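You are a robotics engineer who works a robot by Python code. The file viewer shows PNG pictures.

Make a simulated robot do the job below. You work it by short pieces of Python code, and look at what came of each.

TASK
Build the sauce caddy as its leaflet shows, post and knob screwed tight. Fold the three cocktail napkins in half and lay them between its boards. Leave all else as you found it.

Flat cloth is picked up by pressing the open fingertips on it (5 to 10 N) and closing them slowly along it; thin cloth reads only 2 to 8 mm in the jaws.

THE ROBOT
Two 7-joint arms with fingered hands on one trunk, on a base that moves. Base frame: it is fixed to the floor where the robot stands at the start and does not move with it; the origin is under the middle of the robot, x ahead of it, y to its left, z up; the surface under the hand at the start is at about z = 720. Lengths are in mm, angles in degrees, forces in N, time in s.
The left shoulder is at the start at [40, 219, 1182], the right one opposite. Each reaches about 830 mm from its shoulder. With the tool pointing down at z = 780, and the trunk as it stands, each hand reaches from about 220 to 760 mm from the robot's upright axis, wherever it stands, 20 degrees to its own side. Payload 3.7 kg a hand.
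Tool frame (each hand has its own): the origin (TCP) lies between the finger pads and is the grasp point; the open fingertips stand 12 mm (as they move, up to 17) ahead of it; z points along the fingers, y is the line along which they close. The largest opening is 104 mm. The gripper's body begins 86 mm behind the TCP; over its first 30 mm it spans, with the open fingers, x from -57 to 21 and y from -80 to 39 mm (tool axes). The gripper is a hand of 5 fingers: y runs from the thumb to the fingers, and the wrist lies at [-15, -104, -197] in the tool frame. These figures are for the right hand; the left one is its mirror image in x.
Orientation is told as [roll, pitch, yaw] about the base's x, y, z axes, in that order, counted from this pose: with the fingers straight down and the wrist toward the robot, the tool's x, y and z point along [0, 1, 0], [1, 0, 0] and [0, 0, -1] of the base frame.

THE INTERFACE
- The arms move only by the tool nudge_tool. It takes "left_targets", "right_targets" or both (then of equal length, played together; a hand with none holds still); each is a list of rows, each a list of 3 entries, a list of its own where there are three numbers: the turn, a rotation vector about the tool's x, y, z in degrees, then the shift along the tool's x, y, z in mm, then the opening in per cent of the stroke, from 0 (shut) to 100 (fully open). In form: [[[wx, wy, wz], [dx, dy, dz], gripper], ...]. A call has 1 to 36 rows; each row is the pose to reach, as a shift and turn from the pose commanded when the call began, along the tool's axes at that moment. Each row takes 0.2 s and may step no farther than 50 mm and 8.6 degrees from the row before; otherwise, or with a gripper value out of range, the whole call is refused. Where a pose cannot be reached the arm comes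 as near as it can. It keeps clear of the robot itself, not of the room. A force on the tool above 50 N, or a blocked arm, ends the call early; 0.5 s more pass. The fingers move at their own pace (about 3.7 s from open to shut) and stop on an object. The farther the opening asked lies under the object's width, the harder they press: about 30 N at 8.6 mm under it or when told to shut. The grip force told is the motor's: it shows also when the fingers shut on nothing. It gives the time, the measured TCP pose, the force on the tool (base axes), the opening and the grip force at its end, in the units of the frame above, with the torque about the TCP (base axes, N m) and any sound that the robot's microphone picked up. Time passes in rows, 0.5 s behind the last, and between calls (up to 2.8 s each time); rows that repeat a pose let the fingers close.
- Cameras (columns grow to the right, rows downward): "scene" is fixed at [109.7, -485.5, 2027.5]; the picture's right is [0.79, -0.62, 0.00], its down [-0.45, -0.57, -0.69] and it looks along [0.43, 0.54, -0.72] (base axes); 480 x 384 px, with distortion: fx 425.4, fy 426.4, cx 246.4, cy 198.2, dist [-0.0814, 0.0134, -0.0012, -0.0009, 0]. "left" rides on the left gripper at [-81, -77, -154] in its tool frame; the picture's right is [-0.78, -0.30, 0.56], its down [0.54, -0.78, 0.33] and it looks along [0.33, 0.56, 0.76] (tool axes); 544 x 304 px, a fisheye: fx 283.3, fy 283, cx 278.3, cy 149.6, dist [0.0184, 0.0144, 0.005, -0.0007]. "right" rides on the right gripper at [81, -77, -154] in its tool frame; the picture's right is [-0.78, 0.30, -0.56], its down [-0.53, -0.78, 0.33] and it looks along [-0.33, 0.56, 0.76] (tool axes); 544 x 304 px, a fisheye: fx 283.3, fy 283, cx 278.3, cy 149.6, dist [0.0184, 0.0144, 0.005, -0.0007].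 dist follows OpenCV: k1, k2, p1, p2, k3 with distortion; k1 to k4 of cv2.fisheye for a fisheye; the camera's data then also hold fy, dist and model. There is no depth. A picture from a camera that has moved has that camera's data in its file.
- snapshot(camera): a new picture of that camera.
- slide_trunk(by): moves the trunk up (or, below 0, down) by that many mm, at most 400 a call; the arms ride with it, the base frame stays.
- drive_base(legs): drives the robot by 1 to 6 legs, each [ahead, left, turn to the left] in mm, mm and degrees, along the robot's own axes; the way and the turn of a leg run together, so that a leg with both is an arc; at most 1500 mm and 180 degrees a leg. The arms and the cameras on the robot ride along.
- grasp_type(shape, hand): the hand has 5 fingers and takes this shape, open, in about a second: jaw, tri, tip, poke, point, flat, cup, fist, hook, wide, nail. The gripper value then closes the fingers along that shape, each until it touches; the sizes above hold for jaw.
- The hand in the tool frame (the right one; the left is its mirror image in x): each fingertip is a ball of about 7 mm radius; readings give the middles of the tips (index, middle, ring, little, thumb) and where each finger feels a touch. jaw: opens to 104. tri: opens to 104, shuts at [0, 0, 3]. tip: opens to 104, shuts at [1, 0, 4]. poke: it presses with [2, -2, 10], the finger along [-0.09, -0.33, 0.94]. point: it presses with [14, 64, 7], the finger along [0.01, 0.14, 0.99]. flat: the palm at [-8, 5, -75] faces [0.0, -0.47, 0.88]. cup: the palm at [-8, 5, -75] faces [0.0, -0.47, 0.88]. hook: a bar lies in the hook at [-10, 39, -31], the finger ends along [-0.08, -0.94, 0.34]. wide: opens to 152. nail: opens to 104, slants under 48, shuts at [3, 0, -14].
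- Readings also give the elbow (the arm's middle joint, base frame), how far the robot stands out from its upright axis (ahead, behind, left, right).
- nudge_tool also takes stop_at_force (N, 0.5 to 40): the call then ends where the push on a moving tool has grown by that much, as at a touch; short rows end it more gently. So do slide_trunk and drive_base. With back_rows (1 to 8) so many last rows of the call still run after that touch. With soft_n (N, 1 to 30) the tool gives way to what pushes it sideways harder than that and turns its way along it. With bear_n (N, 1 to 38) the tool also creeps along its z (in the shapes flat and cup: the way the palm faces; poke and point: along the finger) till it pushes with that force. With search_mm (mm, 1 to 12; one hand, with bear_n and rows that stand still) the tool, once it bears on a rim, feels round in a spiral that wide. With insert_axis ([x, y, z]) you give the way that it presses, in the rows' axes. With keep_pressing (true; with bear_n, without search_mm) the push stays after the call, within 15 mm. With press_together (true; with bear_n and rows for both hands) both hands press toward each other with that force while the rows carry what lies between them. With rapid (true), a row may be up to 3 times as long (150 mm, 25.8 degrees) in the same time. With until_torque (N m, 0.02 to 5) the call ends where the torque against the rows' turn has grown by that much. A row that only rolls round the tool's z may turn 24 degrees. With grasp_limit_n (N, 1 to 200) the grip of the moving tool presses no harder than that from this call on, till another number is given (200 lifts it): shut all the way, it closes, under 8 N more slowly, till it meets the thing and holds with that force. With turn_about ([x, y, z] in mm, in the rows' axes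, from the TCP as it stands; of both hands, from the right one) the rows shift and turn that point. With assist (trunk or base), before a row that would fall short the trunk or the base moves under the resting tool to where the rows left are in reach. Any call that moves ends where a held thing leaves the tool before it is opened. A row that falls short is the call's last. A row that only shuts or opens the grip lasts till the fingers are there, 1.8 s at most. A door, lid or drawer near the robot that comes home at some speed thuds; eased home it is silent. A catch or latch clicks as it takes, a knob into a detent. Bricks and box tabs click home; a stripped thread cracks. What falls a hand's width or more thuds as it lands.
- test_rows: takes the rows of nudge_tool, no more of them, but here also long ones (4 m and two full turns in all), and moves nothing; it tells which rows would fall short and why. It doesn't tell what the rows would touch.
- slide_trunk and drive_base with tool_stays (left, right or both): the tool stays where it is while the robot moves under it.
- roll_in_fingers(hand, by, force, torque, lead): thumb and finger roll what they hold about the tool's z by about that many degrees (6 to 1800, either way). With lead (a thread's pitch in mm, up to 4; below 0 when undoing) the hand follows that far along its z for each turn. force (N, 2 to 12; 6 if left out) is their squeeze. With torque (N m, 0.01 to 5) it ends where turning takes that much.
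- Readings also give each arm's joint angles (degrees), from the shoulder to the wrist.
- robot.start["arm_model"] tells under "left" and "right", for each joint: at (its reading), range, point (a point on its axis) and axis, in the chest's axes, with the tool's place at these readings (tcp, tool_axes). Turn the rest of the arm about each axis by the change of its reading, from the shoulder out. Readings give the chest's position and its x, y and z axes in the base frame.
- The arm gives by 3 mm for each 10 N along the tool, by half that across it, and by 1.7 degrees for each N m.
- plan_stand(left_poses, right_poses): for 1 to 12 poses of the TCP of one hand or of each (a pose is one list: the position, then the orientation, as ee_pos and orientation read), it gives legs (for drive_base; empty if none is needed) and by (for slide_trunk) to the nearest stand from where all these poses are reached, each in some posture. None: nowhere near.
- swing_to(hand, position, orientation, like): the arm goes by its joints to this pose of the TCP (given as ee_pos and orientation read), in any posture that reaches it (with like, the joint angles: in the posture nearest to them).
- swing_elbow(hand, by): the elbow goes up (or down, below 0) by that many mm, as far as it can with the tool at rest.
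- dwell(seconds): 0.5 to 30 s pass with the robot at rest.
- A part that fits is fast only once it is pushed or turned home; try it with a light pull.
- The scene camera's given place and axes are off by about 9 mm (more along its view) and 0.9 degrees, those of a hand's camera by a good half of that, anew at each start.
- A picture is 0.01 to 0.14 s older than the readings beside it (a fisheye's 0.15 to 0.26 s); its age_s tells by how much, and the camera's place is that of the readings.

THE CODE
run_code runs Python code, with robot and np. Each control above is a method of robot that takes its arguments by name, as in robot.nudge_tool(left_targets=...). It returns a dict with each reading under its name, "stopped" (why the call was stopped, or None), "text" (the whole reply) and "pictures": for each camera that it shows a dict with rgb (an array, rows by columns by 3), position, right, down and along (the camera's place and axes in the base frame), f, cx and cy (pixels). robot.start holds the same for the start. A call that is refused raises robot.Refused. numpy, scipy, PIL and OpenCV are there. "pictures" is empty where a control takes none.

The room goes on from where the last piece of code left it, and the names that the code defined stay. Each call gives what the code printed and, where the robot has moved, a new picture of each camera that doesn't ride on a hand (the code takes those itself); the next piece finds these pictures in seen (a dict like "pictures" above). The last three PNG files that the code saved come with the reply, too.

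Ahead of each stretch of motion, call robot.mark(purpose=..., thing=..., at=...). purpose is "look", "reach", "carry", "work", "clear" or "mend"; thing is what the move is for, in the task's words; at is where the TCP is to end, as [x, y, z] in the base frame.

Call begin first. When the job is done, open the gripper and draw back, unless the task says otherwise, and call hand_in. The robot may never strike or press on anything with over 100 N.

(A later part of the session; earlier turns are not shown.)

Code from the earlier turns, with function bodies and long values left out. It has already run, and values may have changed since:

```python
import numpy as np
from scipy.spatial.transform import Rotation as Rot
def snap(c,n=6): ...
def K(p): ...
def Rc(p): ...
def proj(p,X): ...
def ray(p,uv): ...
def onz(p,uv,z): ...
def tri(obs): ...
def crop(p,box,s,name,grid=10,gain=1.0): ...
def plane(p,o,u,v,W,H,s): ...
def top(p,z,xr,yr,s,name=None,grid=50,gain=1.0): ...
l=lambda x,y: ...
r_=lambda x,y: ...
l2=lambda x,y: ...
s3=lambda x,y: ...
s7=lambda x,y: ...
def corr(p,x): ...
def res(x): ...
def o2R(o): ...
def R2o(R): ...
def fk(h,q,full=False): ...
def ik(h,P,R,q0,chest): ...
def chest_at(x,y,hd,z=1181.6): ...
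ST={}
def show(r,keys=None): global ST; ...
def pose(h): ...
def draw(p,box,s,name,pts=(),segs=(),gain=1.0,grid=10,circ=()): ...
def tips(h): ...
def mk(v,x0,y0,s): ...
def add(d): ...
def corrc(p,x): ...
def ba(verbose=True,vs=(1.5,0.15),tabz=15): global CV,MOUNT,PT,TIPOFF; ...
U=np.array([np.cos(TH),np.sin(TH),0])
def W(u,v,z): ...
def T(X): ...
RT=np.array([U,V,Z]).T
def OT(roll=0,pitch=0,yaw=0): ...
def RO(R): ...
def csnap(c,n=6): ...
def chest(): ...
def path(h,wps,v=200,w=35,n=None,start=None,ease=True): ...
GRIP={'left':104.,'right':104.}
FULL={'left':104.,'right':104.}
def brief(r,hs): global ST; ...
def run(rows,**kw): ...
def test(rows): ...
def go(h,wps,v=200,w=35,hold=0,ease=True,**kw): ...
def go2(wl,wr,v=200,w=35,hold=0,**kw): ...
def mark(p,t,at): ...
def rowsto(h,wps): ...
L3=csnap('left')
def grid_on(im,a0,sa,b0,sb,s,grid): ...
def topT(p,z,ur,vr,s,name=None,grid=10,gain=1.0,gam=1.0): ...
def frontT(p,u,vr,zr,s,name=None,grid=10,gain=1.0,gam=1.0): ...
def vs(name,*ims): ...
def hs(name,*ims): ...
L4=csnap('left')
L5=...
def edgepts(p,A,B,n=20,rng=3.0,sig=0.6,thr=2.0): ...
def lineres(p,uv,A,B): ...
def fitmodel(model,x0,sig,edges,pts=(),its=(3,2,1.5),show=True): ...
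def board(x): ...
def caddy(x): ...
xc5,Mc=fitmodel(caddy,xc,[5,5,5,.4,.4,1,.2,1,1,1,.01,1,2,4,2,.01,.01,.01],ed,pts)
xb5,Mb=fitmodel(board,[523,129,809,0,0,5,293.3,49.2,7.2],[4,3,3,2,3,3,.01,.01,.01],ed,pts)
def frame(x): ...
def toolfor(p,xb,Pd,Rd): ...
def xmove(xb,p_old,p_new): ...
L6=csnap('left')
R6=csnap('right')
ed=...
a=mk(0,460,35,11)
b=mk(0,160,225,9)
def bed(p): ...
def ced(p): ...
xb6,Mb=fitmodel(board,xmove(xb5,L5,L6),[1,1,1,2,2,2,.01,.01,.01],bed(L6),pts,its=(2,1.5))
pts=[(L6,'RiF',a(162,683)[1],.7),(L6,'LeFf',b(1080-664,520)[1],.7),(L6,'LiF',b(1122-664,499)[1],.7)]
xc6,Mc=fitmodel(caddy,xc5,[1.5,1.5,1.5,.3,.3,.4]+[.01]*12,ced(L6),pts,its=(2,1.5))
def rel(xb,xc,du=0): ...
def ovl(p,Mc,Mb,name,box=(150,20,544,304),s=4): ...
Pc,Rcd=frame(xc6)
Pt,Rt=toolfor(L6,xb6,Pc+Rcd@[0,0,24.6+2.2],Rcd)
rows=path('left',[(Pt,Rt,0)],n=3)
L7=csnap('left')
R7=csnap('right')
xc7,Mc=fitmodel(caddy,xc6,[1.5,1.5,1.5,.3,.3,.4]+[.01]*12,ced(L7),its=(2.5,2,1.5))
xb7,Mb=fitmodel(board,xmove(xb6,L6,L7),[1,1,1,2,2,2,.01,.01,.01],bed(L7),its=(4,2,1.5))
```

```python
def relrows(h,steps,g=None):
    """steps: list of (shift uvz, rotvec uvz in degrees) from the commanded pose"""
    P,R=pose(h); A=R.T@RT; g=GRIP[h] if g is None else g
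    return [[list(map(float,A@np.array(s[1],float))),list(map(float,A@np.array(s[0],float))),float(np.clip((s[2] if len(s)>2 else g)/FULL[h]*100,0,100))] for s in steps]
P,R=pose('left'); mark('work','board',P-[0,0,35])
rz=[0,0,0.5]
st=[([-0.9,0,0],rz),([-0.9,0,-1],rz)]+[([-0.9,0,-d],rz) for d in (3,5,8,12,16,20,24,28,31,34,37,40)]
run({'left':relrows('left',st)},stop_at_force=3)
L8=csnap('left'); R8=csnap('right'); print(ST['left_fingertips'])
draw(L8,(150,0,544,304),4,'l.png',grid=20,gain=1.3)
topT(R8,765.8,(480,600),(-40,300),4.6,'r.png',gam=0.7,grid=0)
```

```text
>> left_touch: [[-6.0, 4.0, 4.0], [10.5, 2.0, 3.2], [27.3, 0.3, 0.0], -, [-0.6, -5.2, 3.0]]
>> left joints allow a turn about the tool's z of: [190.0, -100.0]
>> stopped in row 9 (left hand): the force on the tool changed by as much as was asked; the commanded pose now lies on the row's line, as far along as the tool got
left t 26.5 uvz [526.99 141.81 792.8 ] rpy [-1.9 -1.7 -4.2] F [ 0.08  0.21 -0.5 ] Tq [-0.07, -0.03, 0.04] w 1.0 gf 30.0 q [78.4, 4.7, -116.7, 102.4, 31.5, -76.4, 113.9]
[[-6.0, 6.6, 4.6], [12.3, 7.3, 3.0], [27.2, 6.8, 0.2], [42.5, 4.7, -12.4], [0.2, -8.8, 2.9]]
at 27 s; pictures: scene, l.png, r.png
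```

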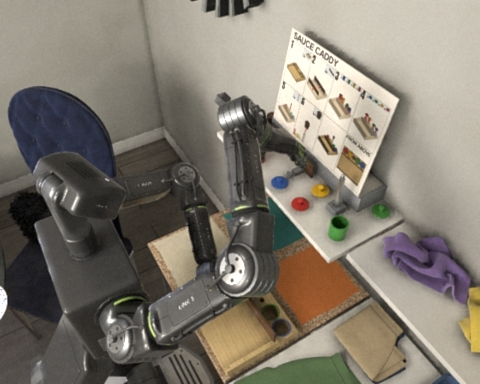

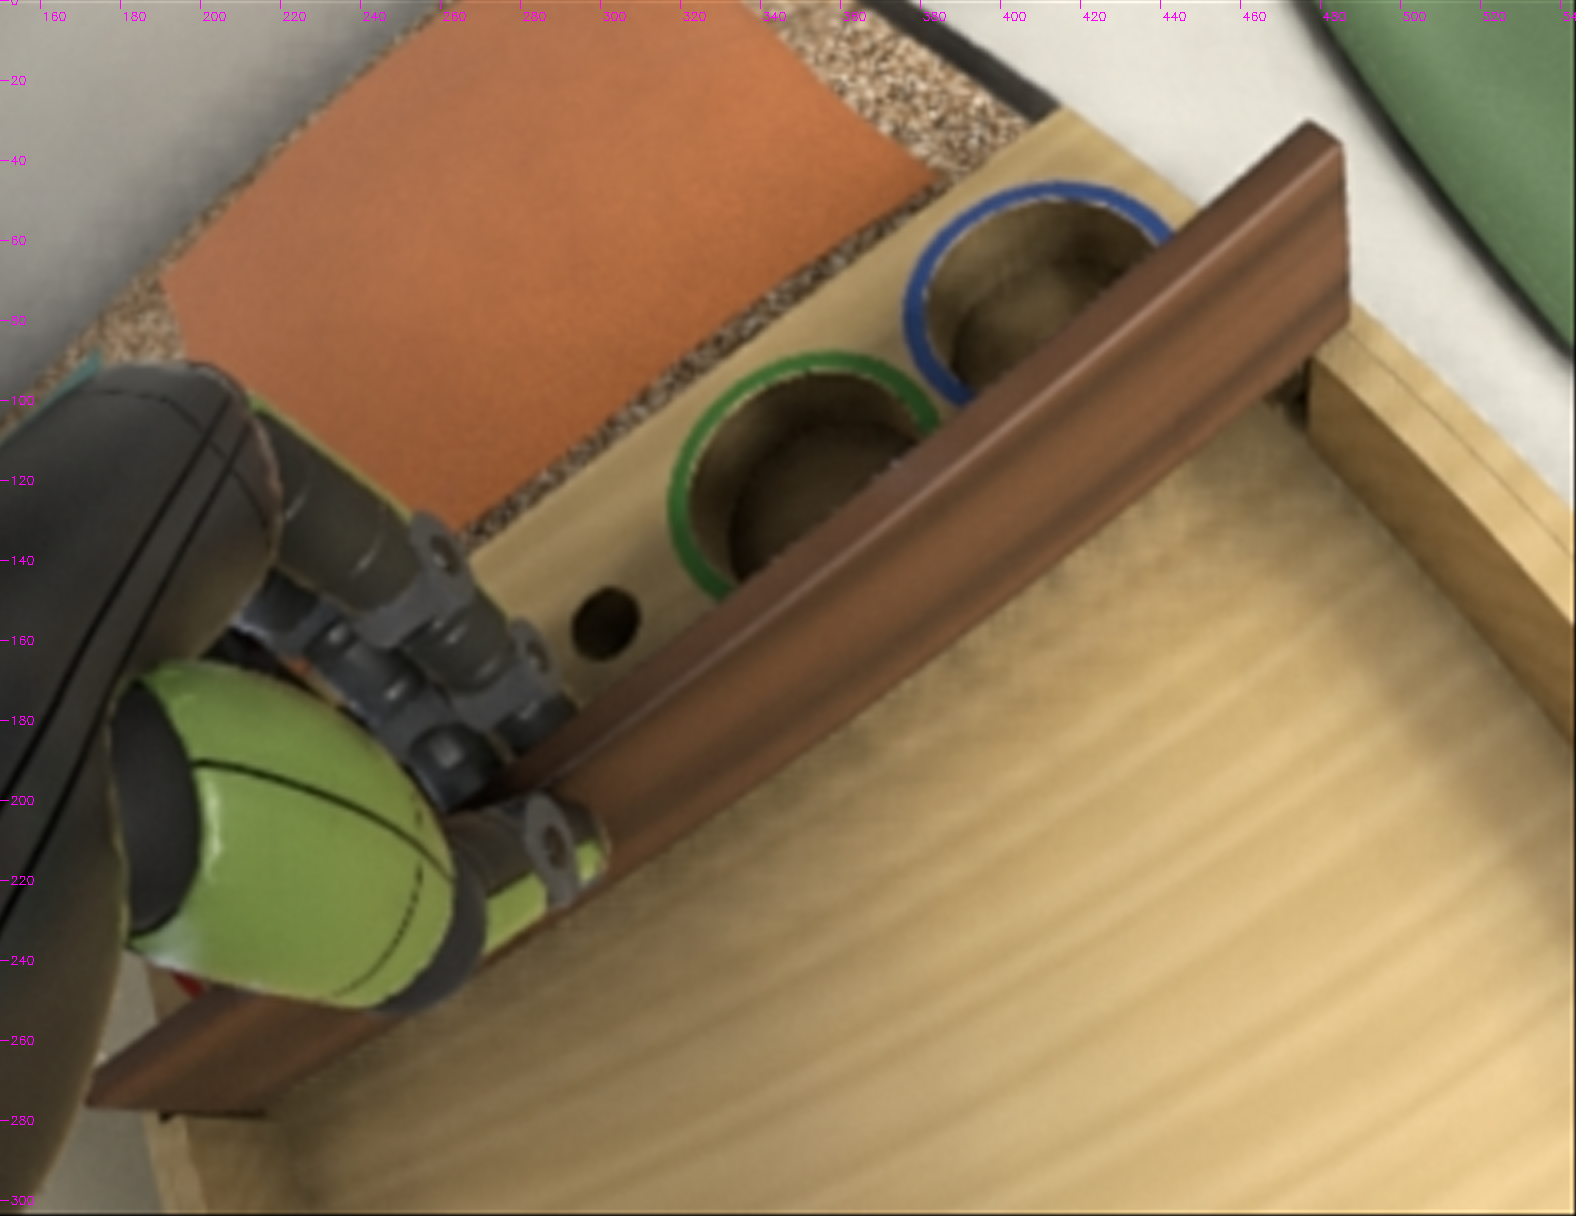

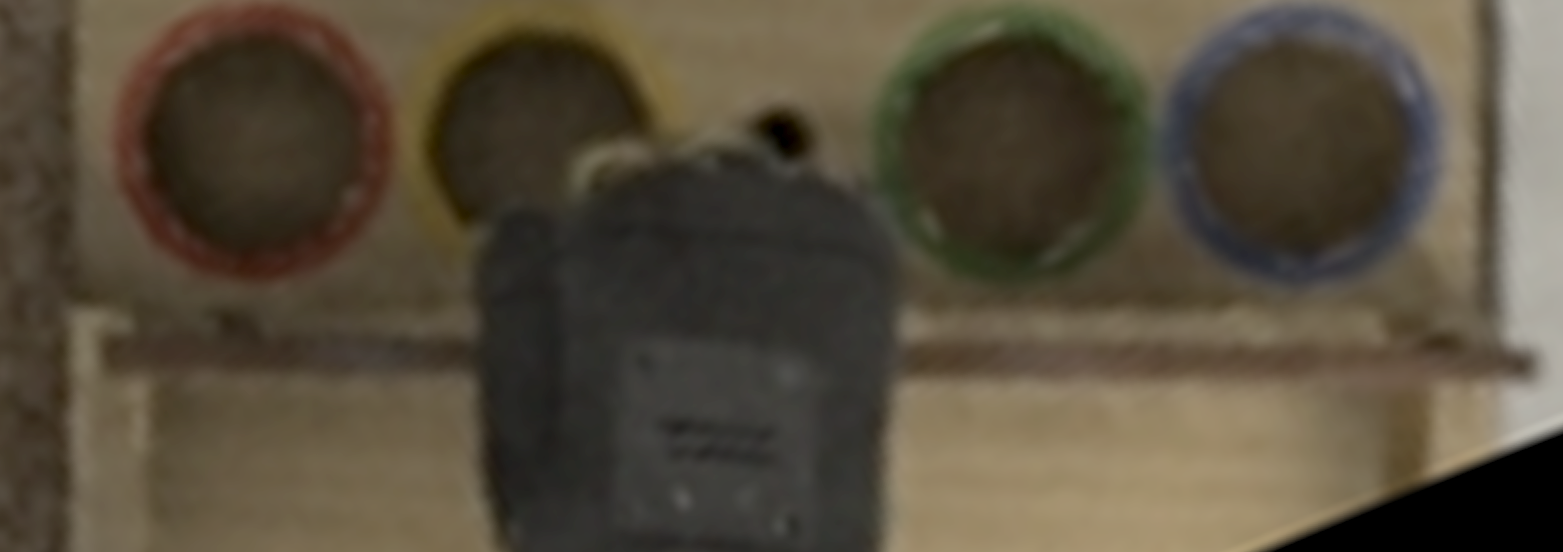

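```python
a=mk(0,150,0,4)
pts=[(L8,'Rtk',a(1309,121)[1],.7),(L8,'Rtf',a(1343,146)[1],.7),(L8,'Rbf',a(1351,318)[1],.7)]
x0=xmove(xb7,L7,L8); x0[3]-=5.5; x0[2]+=1
xb8,Mb=fitmodel(board,x0,[1,1.5,1.5,3,3,2,.01,.01,.01],bed(L8),pts,its=(4,2,1.5)); print(xb8[:6])
xc8,Mc=fitmodel(caddy,xc7,[1.5,1.5,1.5,.3,.3,.4]+[.01]*12,ced(L8),its=(2.5,2,1.5)); print(xc8[:6])
rel(xb8,xc8)
hs('l.png',crop(L8,(460,25,520,125),11,None,gain=1.3),crop(L8,(160,225,260,304),9,None,gain=1.6))
ovl(L8,Mc,Mb,'t.png')
```

```text
Ltk Rtk 19 -0.00 0.36;   Ltk Rtk 6 0.13 0.09;   Lbf Rbf 19 0.07 0.24;   Lbf Rbf 5 -0.08 0.11;   Rtf Rbf 8 0.10 0.11;   Ltf Lbf 2 0.03 0.05;   Rtf Rtk 3 0.20 0.05;Rtk [-0.5 -0.7];Rtf [ 0.1 -0.3];Rbf [-0.1  0.8];
[524.64 127.58 776.61  -4.93   0.04  -0.08]
   RoF RoN 8 -0.05 0.13;   RiF RiN 9 -0.01 0.04;   LoF LoN 4 -0.01 0.08;   Lbk Rbk 14 0.00 0.22;   RiFb RiNb 8 -0.00 0.08;   Rbk Rbf 4 0.19 0.07;   LiF LiFb 4 0.00 0.13;
[525.15 129.18 763.36   0.67   0.34   0.73]
L bottom [  1.61 142.09 -25.51] top [  1.42 146.89  23.45]
R bottom [  -2.63 -149.78    3.07] top [  -2.83 -144.98   52.04]
at 27 s; pictures: l.png, t.png
```

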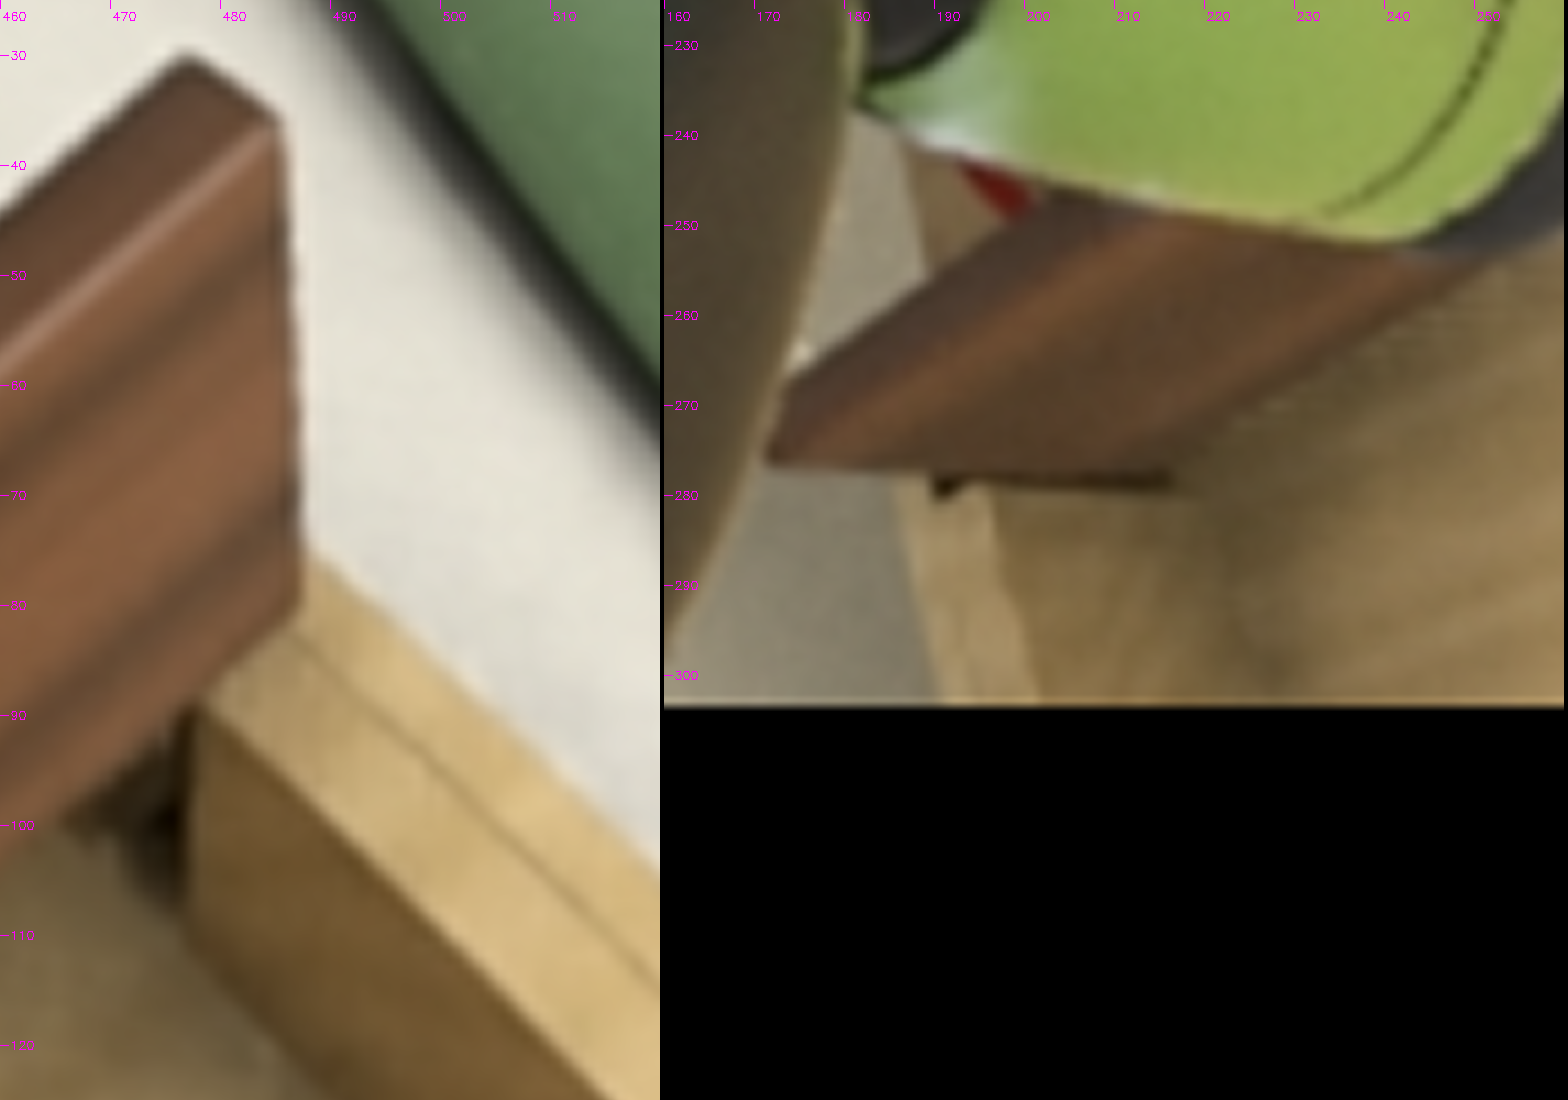

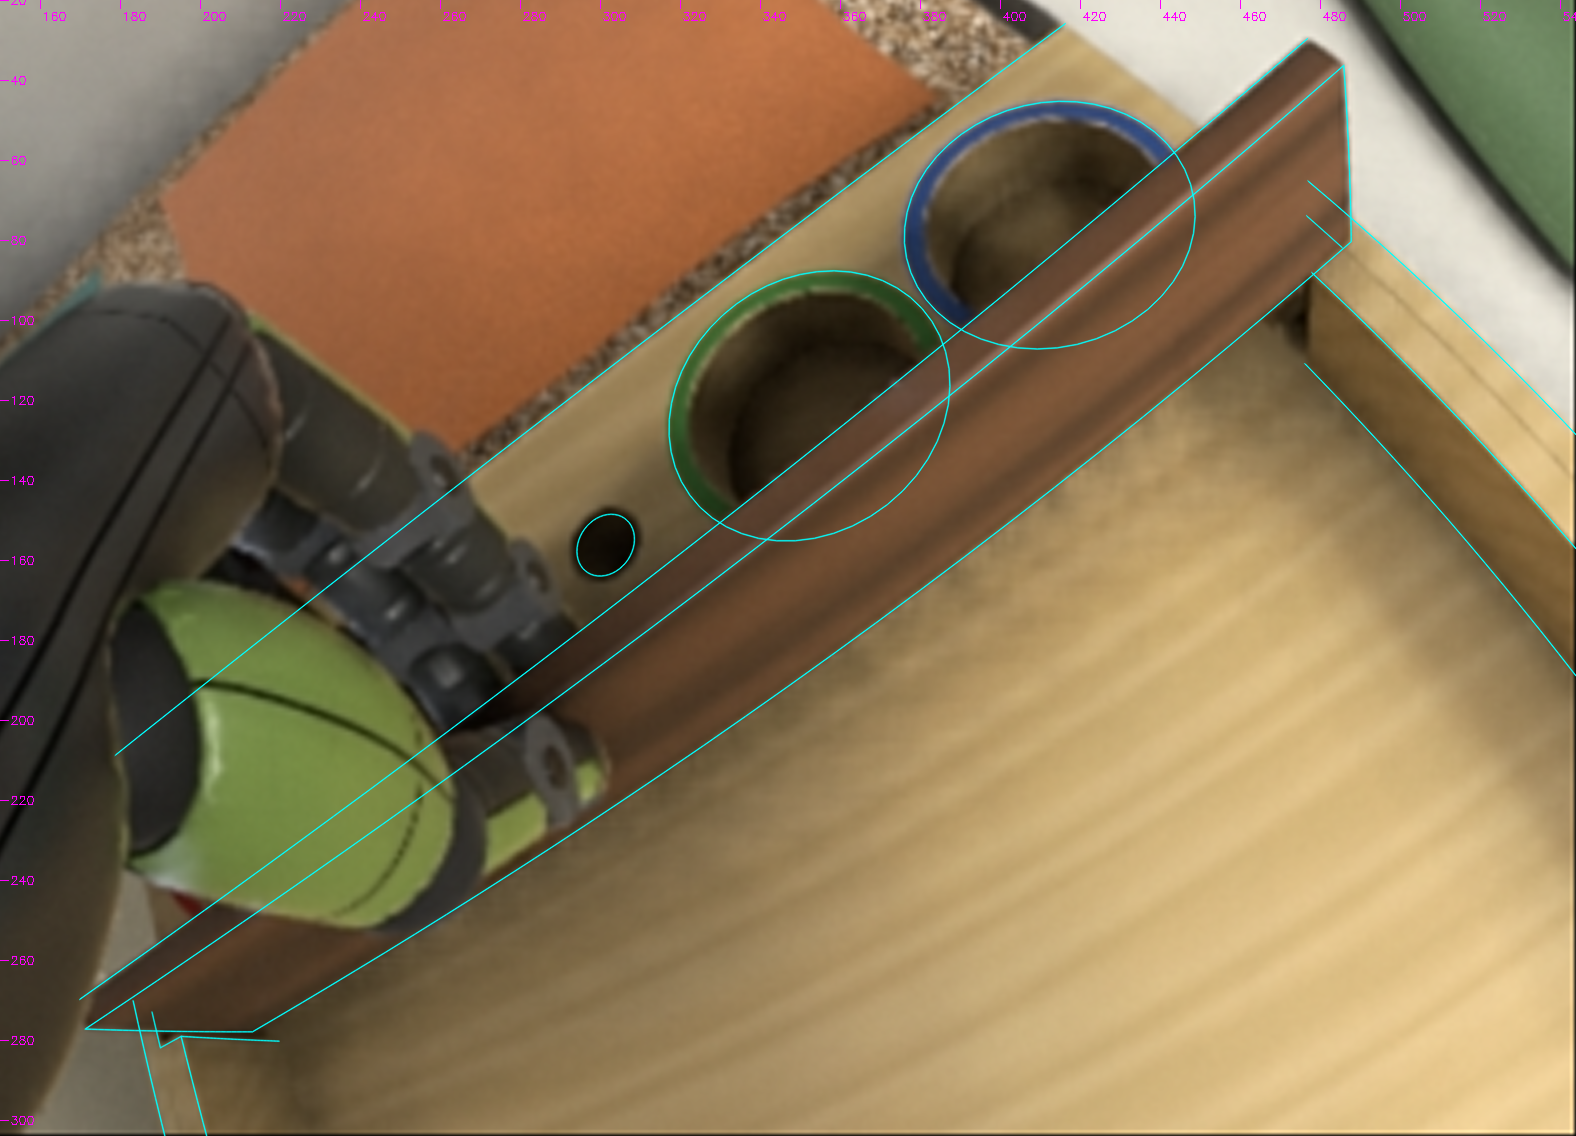

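```python
P,R=pose('left'); mark('mend','board',P+W(1.2,3.2,0.3))
st=[([0.4,1.2,0.5],[0,0,0.2]),([0.9,2.4,0.6],[0,0,0.45]),([1.2,3.2,0.3],[0,0,0.6])]
run({'left':relrows('left',st)},stop_at_force=5)
L9=csnap('left'); R9=csnap('right')
xb9,Mb=fitmodel(board,xmove(xb8,L8,L9),[1,1.5,1.5,2,2,2,.01,.01,.01],bed(L9),its=(4,2,1.5)); print(xb9[:6])
xc9,Mc=fitmodel(caddy,xc8,[1.5,1.5,1.5,.3,.3,.4]+[.01]*12,ced(L9),its=(2.5,2,1.5)); print(xc9[:6])
rel(xb9,xc9)
hs('l.png',crop(L9,(460,25,520,125),11,None,gain=1.3),crop(L9,(160,225,260,304),9,None,gain=1.6))
topT(R9,765.8,(480,600),(-40,300),4.6,'r.png',gam=0.7,grid=0)
```

```text
>> left_touch: [[-6.1, 3.6, 4.1], [10.7, 1.9, 3.1], [27.0, 1.3, 0.5], -, [-0.1, -4.9, 2.8]]
>> left joints allow a turn about the tool's z of: [190.0, -100.0]
left t 27.4 uvz [528.75 144.93 793.4 ] rpy [-1.4 -1.9 -3.7] F [-0.2  -0.02 -0.9 ] Tq [0.0, 0.01, 0.01] w 1.0 gf 29.7 q [78.4, 4.7, -116.7, 102.4, 31.7, -77.1, 113.9]
   Ltk Rtk 18 -0.05 0.38;   Ltk Rtk 6 0.10 0.09;   Lbf Rbf 19 0.01 0.21;   Lbf Rbf 4 0.11 0.38;   Rtf Rbf 8 0.05 0.16;   Ltf Lbf 5 -0.02 0.16;   Rtf Rtk 3 0.10 0.04;
[526.49 130.57 776.51  -3.05   0.46   0.6 ]
   RoF RoN 7 -0.09 0.08;   RiF RiN 8 -0.01 0.04;   LoF LoN 5 -0.03 0.10;   Lbk Rbk 14 -0.04 0.25;   RiFb RiNb 7 0.04 0.13;   Rbk Rbf 4 0.16 0.10;   LiF LiFb 4 0.04 0.15;
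[526.   129.14 764.27   0.77   0.33   0.93]
L bottom [  1.24 146.27 -22.09] top [  1.38 149.54  27.  ]
R bottom [  -0.5  -146.38   -2.54] top [  -0.36 -143.1    46.55]
at 27 s; pictures: scene, l.png, r.png
```

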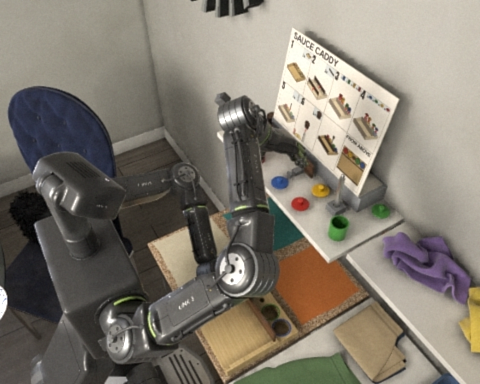

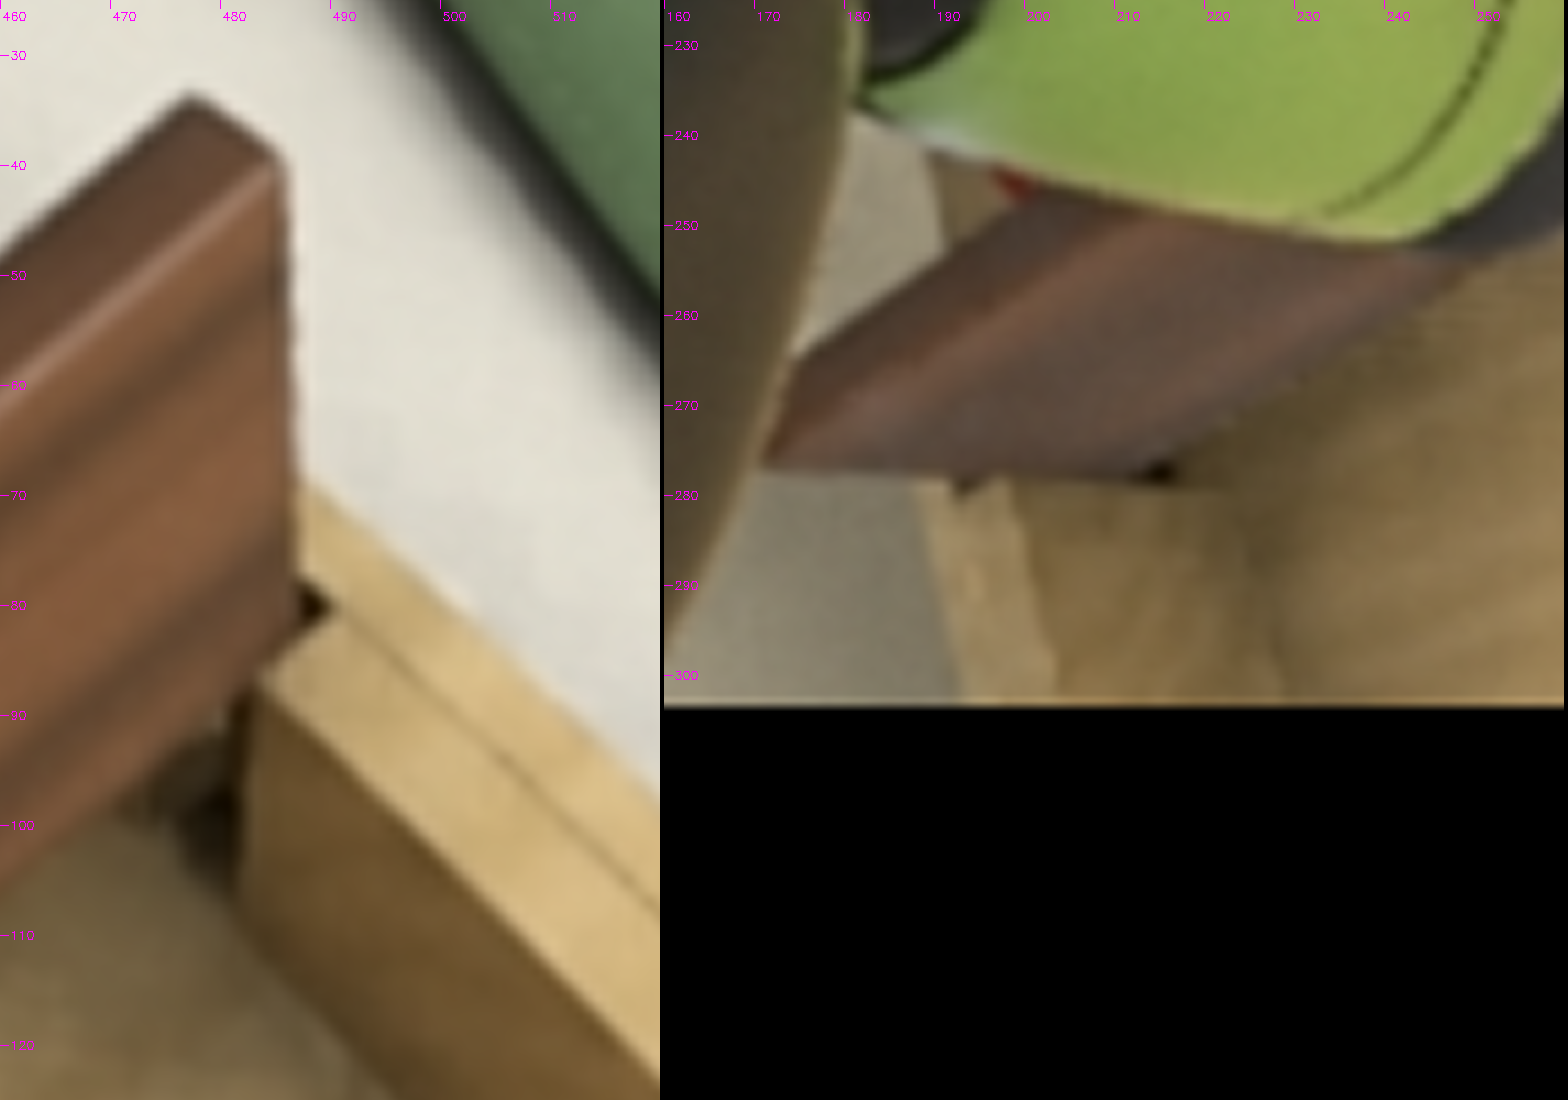

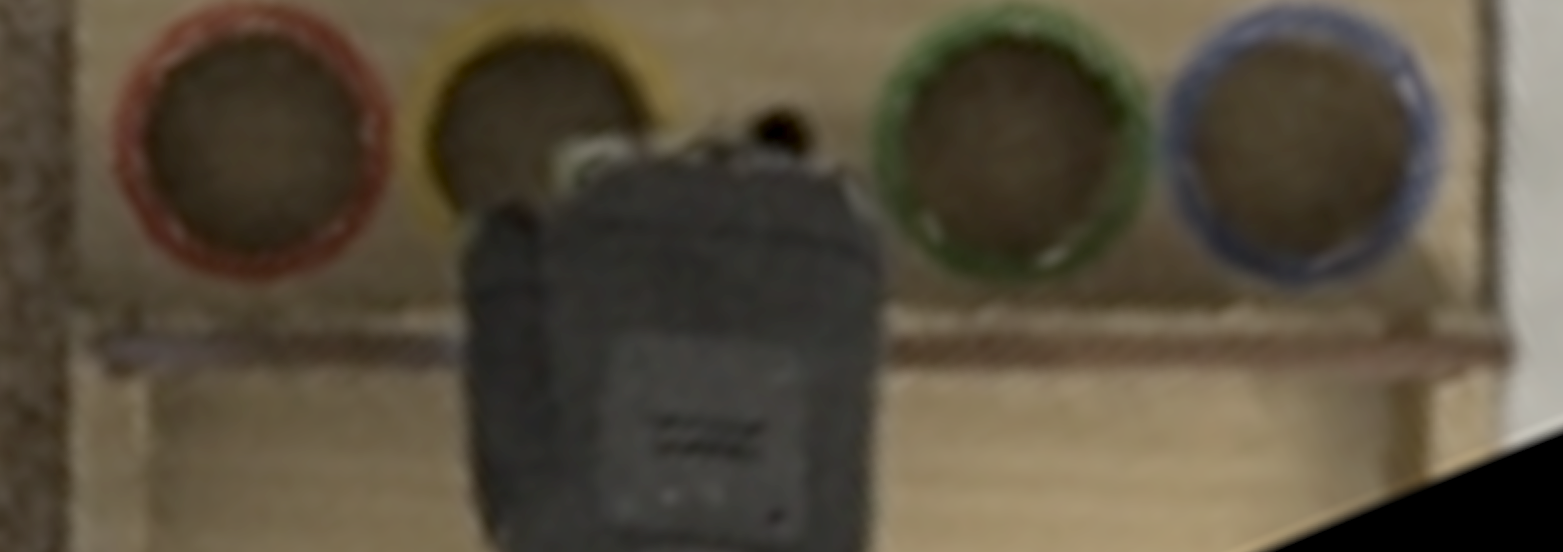

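```python
P,R=pose('left'); mark('work','board',P-[0,0,19])
st=[([0,-0.8*min(1,d/14),-d],[2.5*min(1,d/14),0,0]) for d in (2,5,8,11,14,16,18,20,22,24,26)]
run({'left':relrows('left',st)},stop_at_force=10)
L10=csnap('left'); R10=csnap('right')
x0=xmove(xb9,L9,L10); x0[3]=0.7
def bed2(p): return [(p,'Ltk','Rtk',.55,.97,20),(p,'Ltk','Rtk',.05,.15,6),(p,'Lbf','Rbf',.4,.9,20),(p,'Rtf','Rbf',.1,.35,4),(p,'Ltf','Lbf',.1,.35,4),(p,'Rtf','Rtk',.3,.7,3)]
xb10,Mb=fitmodel(board,x0,[1,1.5,1.5,2,2,2,.01,.01,.01],bed2(L10),its=(4,2,1.5)); print(xb10[:6])
xc10,Mc=fitmodel(caddy,xc9,[1.5,1.5,1.5,.3,.3,.4]+[.01]*12,ced(L10),its=(2.5,2,1.5)); print(xc10[:6])
rel(xb10,xc10)
draw(L10,(150,0,544,304),4,'l.png',grid=20,gain=1.3)
ovl(L10,Mc,Mb,'t.png')
```

```text
>> left_touch: [[-5.3, 2.8, 4.3], [10.5, 2.5, 2.8], [27.2, 1.2, -0.6], -, [0.4, -5.0, 3.2]]
>> left joints allow a turn about the tool's z of: [80.0, -100.0]
>> stopped in row 11 (left hand): the force on the tool changed by as much as was asked; the commanded pose now lies on the row's line, as far along as the tool got
left t 30.3 uvz [528.93 144.25 773.3 ] rpy [ 0.7 -1.9 -3.7] F [-0.76  0.52  1.3 ] Tq [-0.02, 0.03, 0.03] w 1.3 gf 30.5 q [73.7, 4.1, -115.1, 98.8, 29.0, -78.8, 110.3]
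   Ltk Rtk 19 0.05 0.41;   Ltk Rtk 5 -0.13 0.17;   Lbf Rbf 20 -0.01 0.11;   Rtf Rbf 3 0.05 0.20;   Ltf Lbf 4 0.14 0.46;   Rtf Rtk 3 0.05 0.04;
[526.27 130.34 755.82   0.43   0.23   0.6 ]
   RoF RoN 6 -0.13 0.11;   RiF RiN 7 0.06 0.06;   LoF LoN 5 -0.00 0.12;   Lbk Rbk 15 0.00 0.17;   RiFb RiNb 6 0.01 0.13;   Rbk Rbf 4 0.08 0.08;   LiF LiFb 4 -0.02 0.13;
[526.05 128.89 764.12   0.74   0.43   0.86]
L bottom [  1.06 147.85 -33.72] top [  0.89 148.12  15.48]
R bottom [  -0.28 -145.44  -32.12] top [  -0.45 -145.17   17.08]
at 30 s; pictures: scene, l.png, t.png
```

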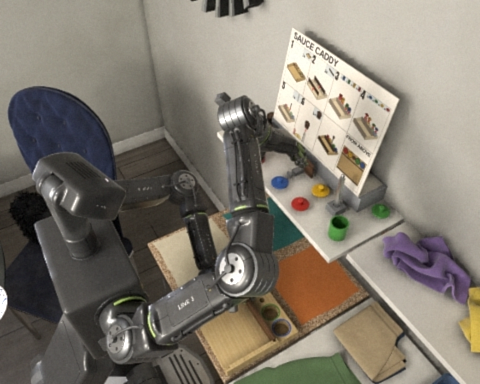

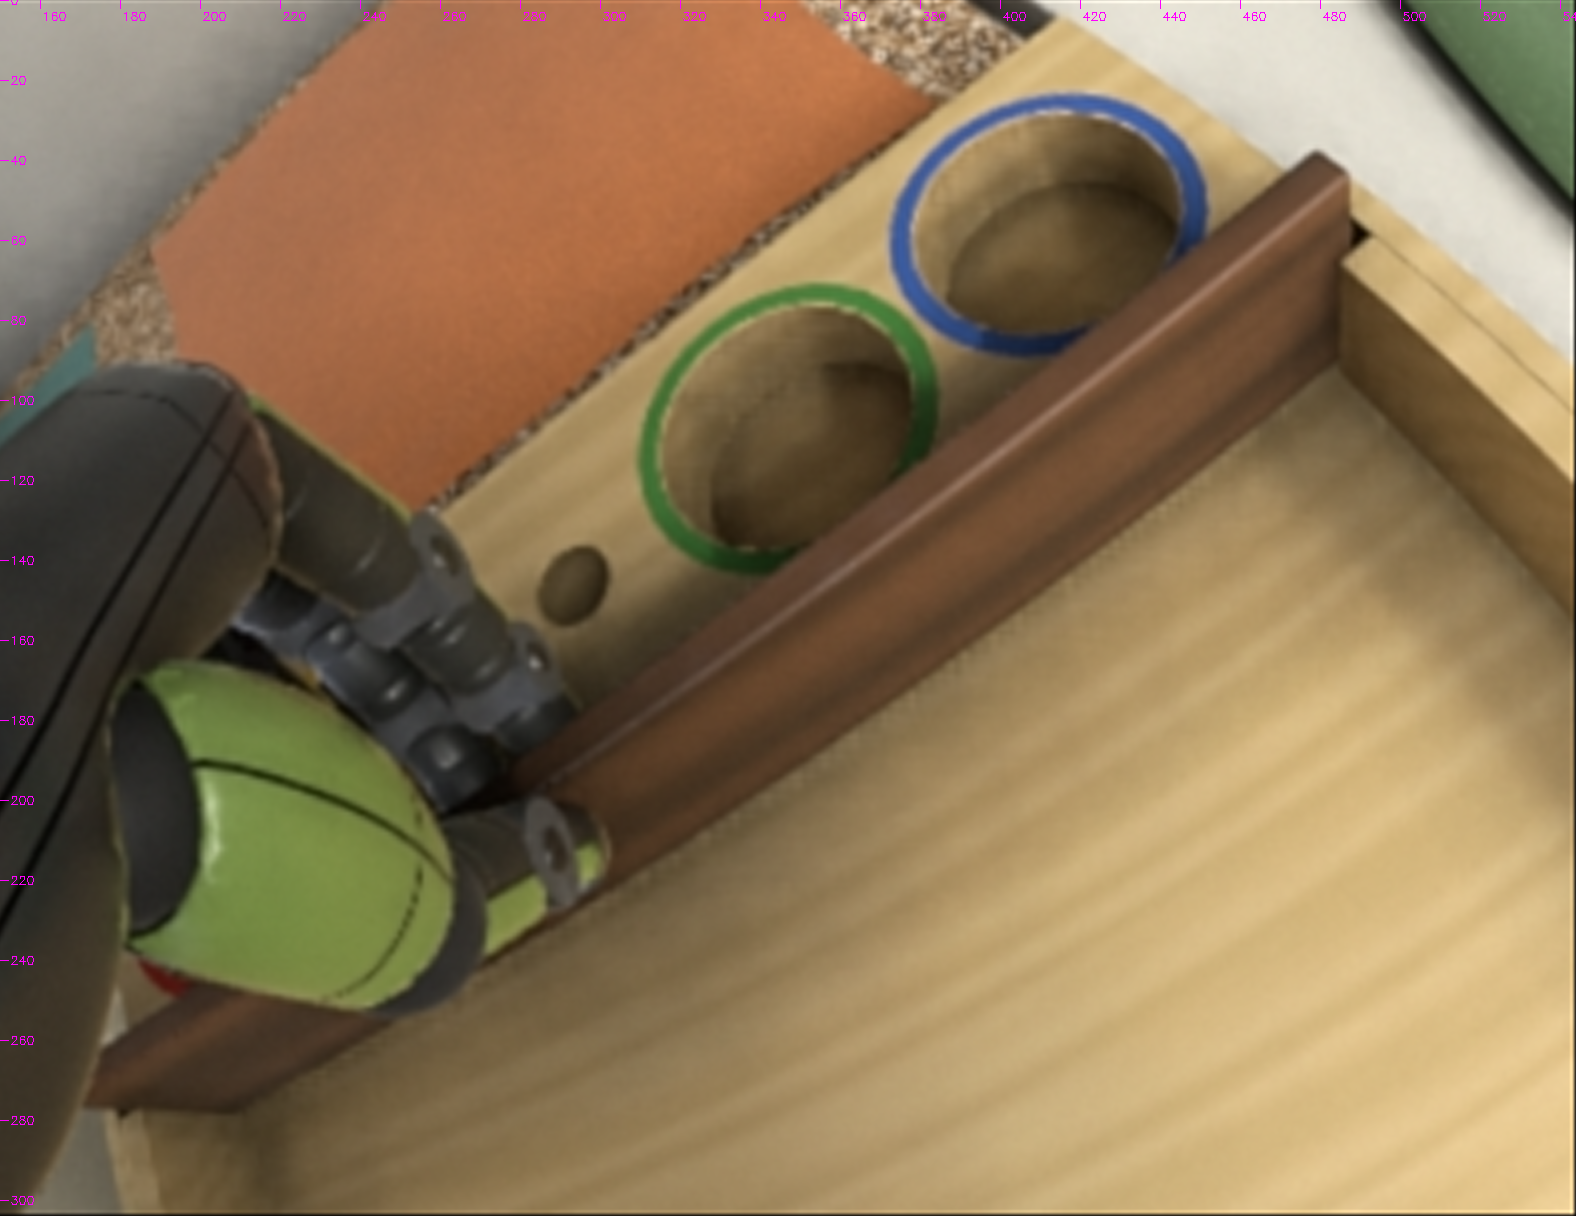

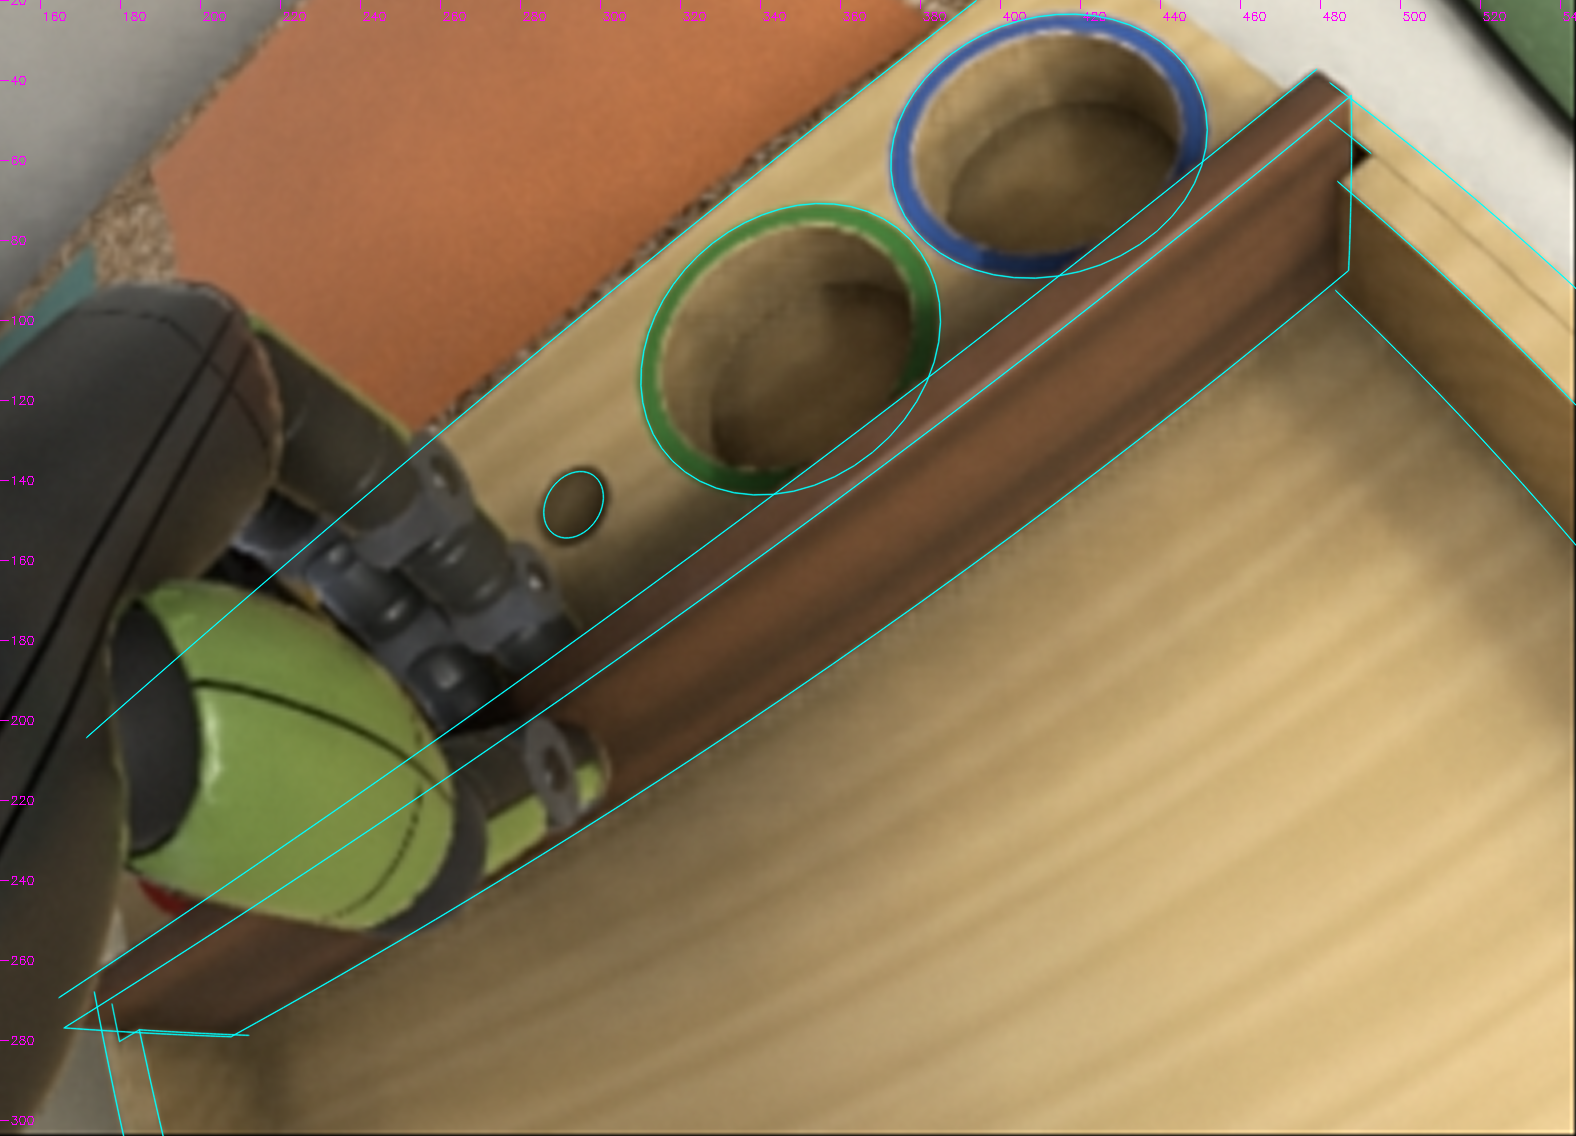

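```python
def ontool(p,uv,x):
    P,R=p['tool']; o=R.T@(p['position']-P); d=R.T@ray(p,uv)[0]; return o+d*(x-o[0])/d[0]
for nm,p,pp in [('closed',L4,[(790,410),(857,490),(640,296),(750,375),(800,400),(868,480),(890,520),(590,273),(520,280)]),('24',L3,[(765,375),(838,447),(630,285),(745,350),(775,355),(845,440),(878,500)])]:
    for q in pp: print(nm,q,ontool(p,(q[0]/3,q[1]/3),-15),ontool(p,(q[0]/3,q[1]/3),-8))
for pitch in (0,-10,-15,-20):
    print(pitch,OT(0,pitch,0)[:,2]@U)
    print(ik('left',W(805,379,1163),OT(0,pitch,0),np.array([112.9,32.8,-95.6,68.2,83.7,-73.0,36.2]),chest())[:2])
```

```text
closed (790, 410) [-15.    28.62 -27.64] [ -8.    39.98 -13.76]
closed (857, 490) [-15.    14.07 -10.28] [-8.   23.85  5.49]
closed (640, 296) [-15.    36.75 -69.24] [ -8.   49.  -59.9]
closed (750, 375) [-15.    32.55 -39.29] [ -8.    44.34 -26.68]
closed (800, 400) [-15.    34.28 -21.5 ] [-8.   46.25 -6.95]
closed (868, 480) [-15.    19.43  -2.62] [-8.   29.79 13.99]
closed (890, 520) [-15.     9.58   0.69] [-8.   18.87 17.66]
closed (590, 273) [-15.    34.64 -81.74] [ -8.    46.66 -73.75]
closed (520, 280) [-15.    22.3  -97.77] [ -8.    32.97 -91.53]
24 (765, 375) [-15.    35.41 -33.49] [ -8.    47.55 -20.24]
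24 (838, 447) [-15.    25.1  -11.86] [-8.   36.12  3.75]
24 (630, 285) [-15.    37.92 -71.74] [ -8.    50.34 -62.66]
24 (745, 350) [-15.    39.95 -38.36] [ -8.    52.59 -25.64]
24 (775, 355) [-15.    45.27 -26.  ] [ -8.    58.48 -11.93]
24 (845, 440) [-15.    29.13  -6.86] [-8.   40.59  9.3 ]
24 (878, 500) [-15.    14.18  -1.77] [-8.   24.   14.94]
0 0.0
(array([109.96,  19.75, -94.82,  47.89,  85.01, -71.33,  29.5 ]), np.float64(0.0025006373736585403))
-10 0.17364817766693036
(array([110.45,  27.54, -96.68,  64.9 ,  75.36, -63.2 ,  42.15]), np.float64(0.0005772624014010488))
-15 0.25881904510252074
(array([110.  ,  30.54, -96.84,  71.51,  68.78, -60.2 ,  48.26]), np.float64(0.00149918470233821))
-20 0.34202014332566866
(array([108.78,  33.16, -96.19,  77.25,  61.11, -58.12,  54.21]), np.float64(0.0024025020406030525))
at 30 s; pictures: none, as the robot has not moved
```

```python
P,R=pose('left'); p=T(P)
Rg=OT(0,-4,-2)
print(test({'left':rowsto('left',[(W(p[0],p[1],840),R),(W(560,330,1050),OT()),(W(620,450,1230),OT()),(W(800,512,1205),Rg),(W(805,512,1162),Rg),(W(805,630,1163),Rg)])})['stopped'])
mark('clear','board',W(p[0],p[1],800))
run({'left':relrows('left',[([0,0,0],[0,0,0],20),([0,0,8],[0,0,0],20),([0,0,26],[0,0,0],20)])})
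Pt=W(802,512,1203); mark('reach','board',Pt)
go('left',[(W(530,165,860),OT(),20),(W(555,330,1050),OT(),20),(W(610,460,1215),OT(),20),(W(740,510,1222),Rg,20),(Pt,Rg,20)],v=200)
L11=csnap('left'); R11=csnap('right')
draw(L11,(0,0,544,304),3,'l.png',grid=20,gain=1.2,pts=tips('left'))
topT(L11,1170,(700,900),(200,600),4,'t.png',gam=0.7,grid=20)
topT(R11,765.8,(480,600),(-40,300),4.6,'r.png',gam=0.7,grid=0)
```

```text
test: every row is in reach
left fingertips at the last pose, as now bent (base frame): [[878.0, 525.0, 1159.0], [881.0, 542.0, 1160.0], [882.0, 558.0, 1163.0], [883.0, 574.0, 1175.0], [862.0, 534.0, 1159.0]]
None
>> left joints allow a turn about the tool's z of: [80.0, -100.0]
left t 32.2 uvz [528.7  144.42 798.6 ] rpy [ 0.7 -2.  -3.8] F [-0.1  -0.01  0.  ] Tq [-0.01, -0.02, 0.0] w 18.9 gf 0.0 q [75.9, 5.1, -112.7, 102.1, 31.2, -81.1, 109.1]
>> left joints allow a turn about the tool's z of: [20.0, -60.0]
left t 37.6 uvz [ 802.    510.86 1203.1 ] rpy [ 0.  -3.7 -2. ] F [ 0.11 -0.09  0.1 ] Tq [0.02, 0.02, 0.0] w 18.9 gf 0.1 q [109.1, 31.8, -82.5, 45.4, 81.0, -73.9, 11.8]
at 38 s; pictures: scene, l.png, t.png, r.png
```

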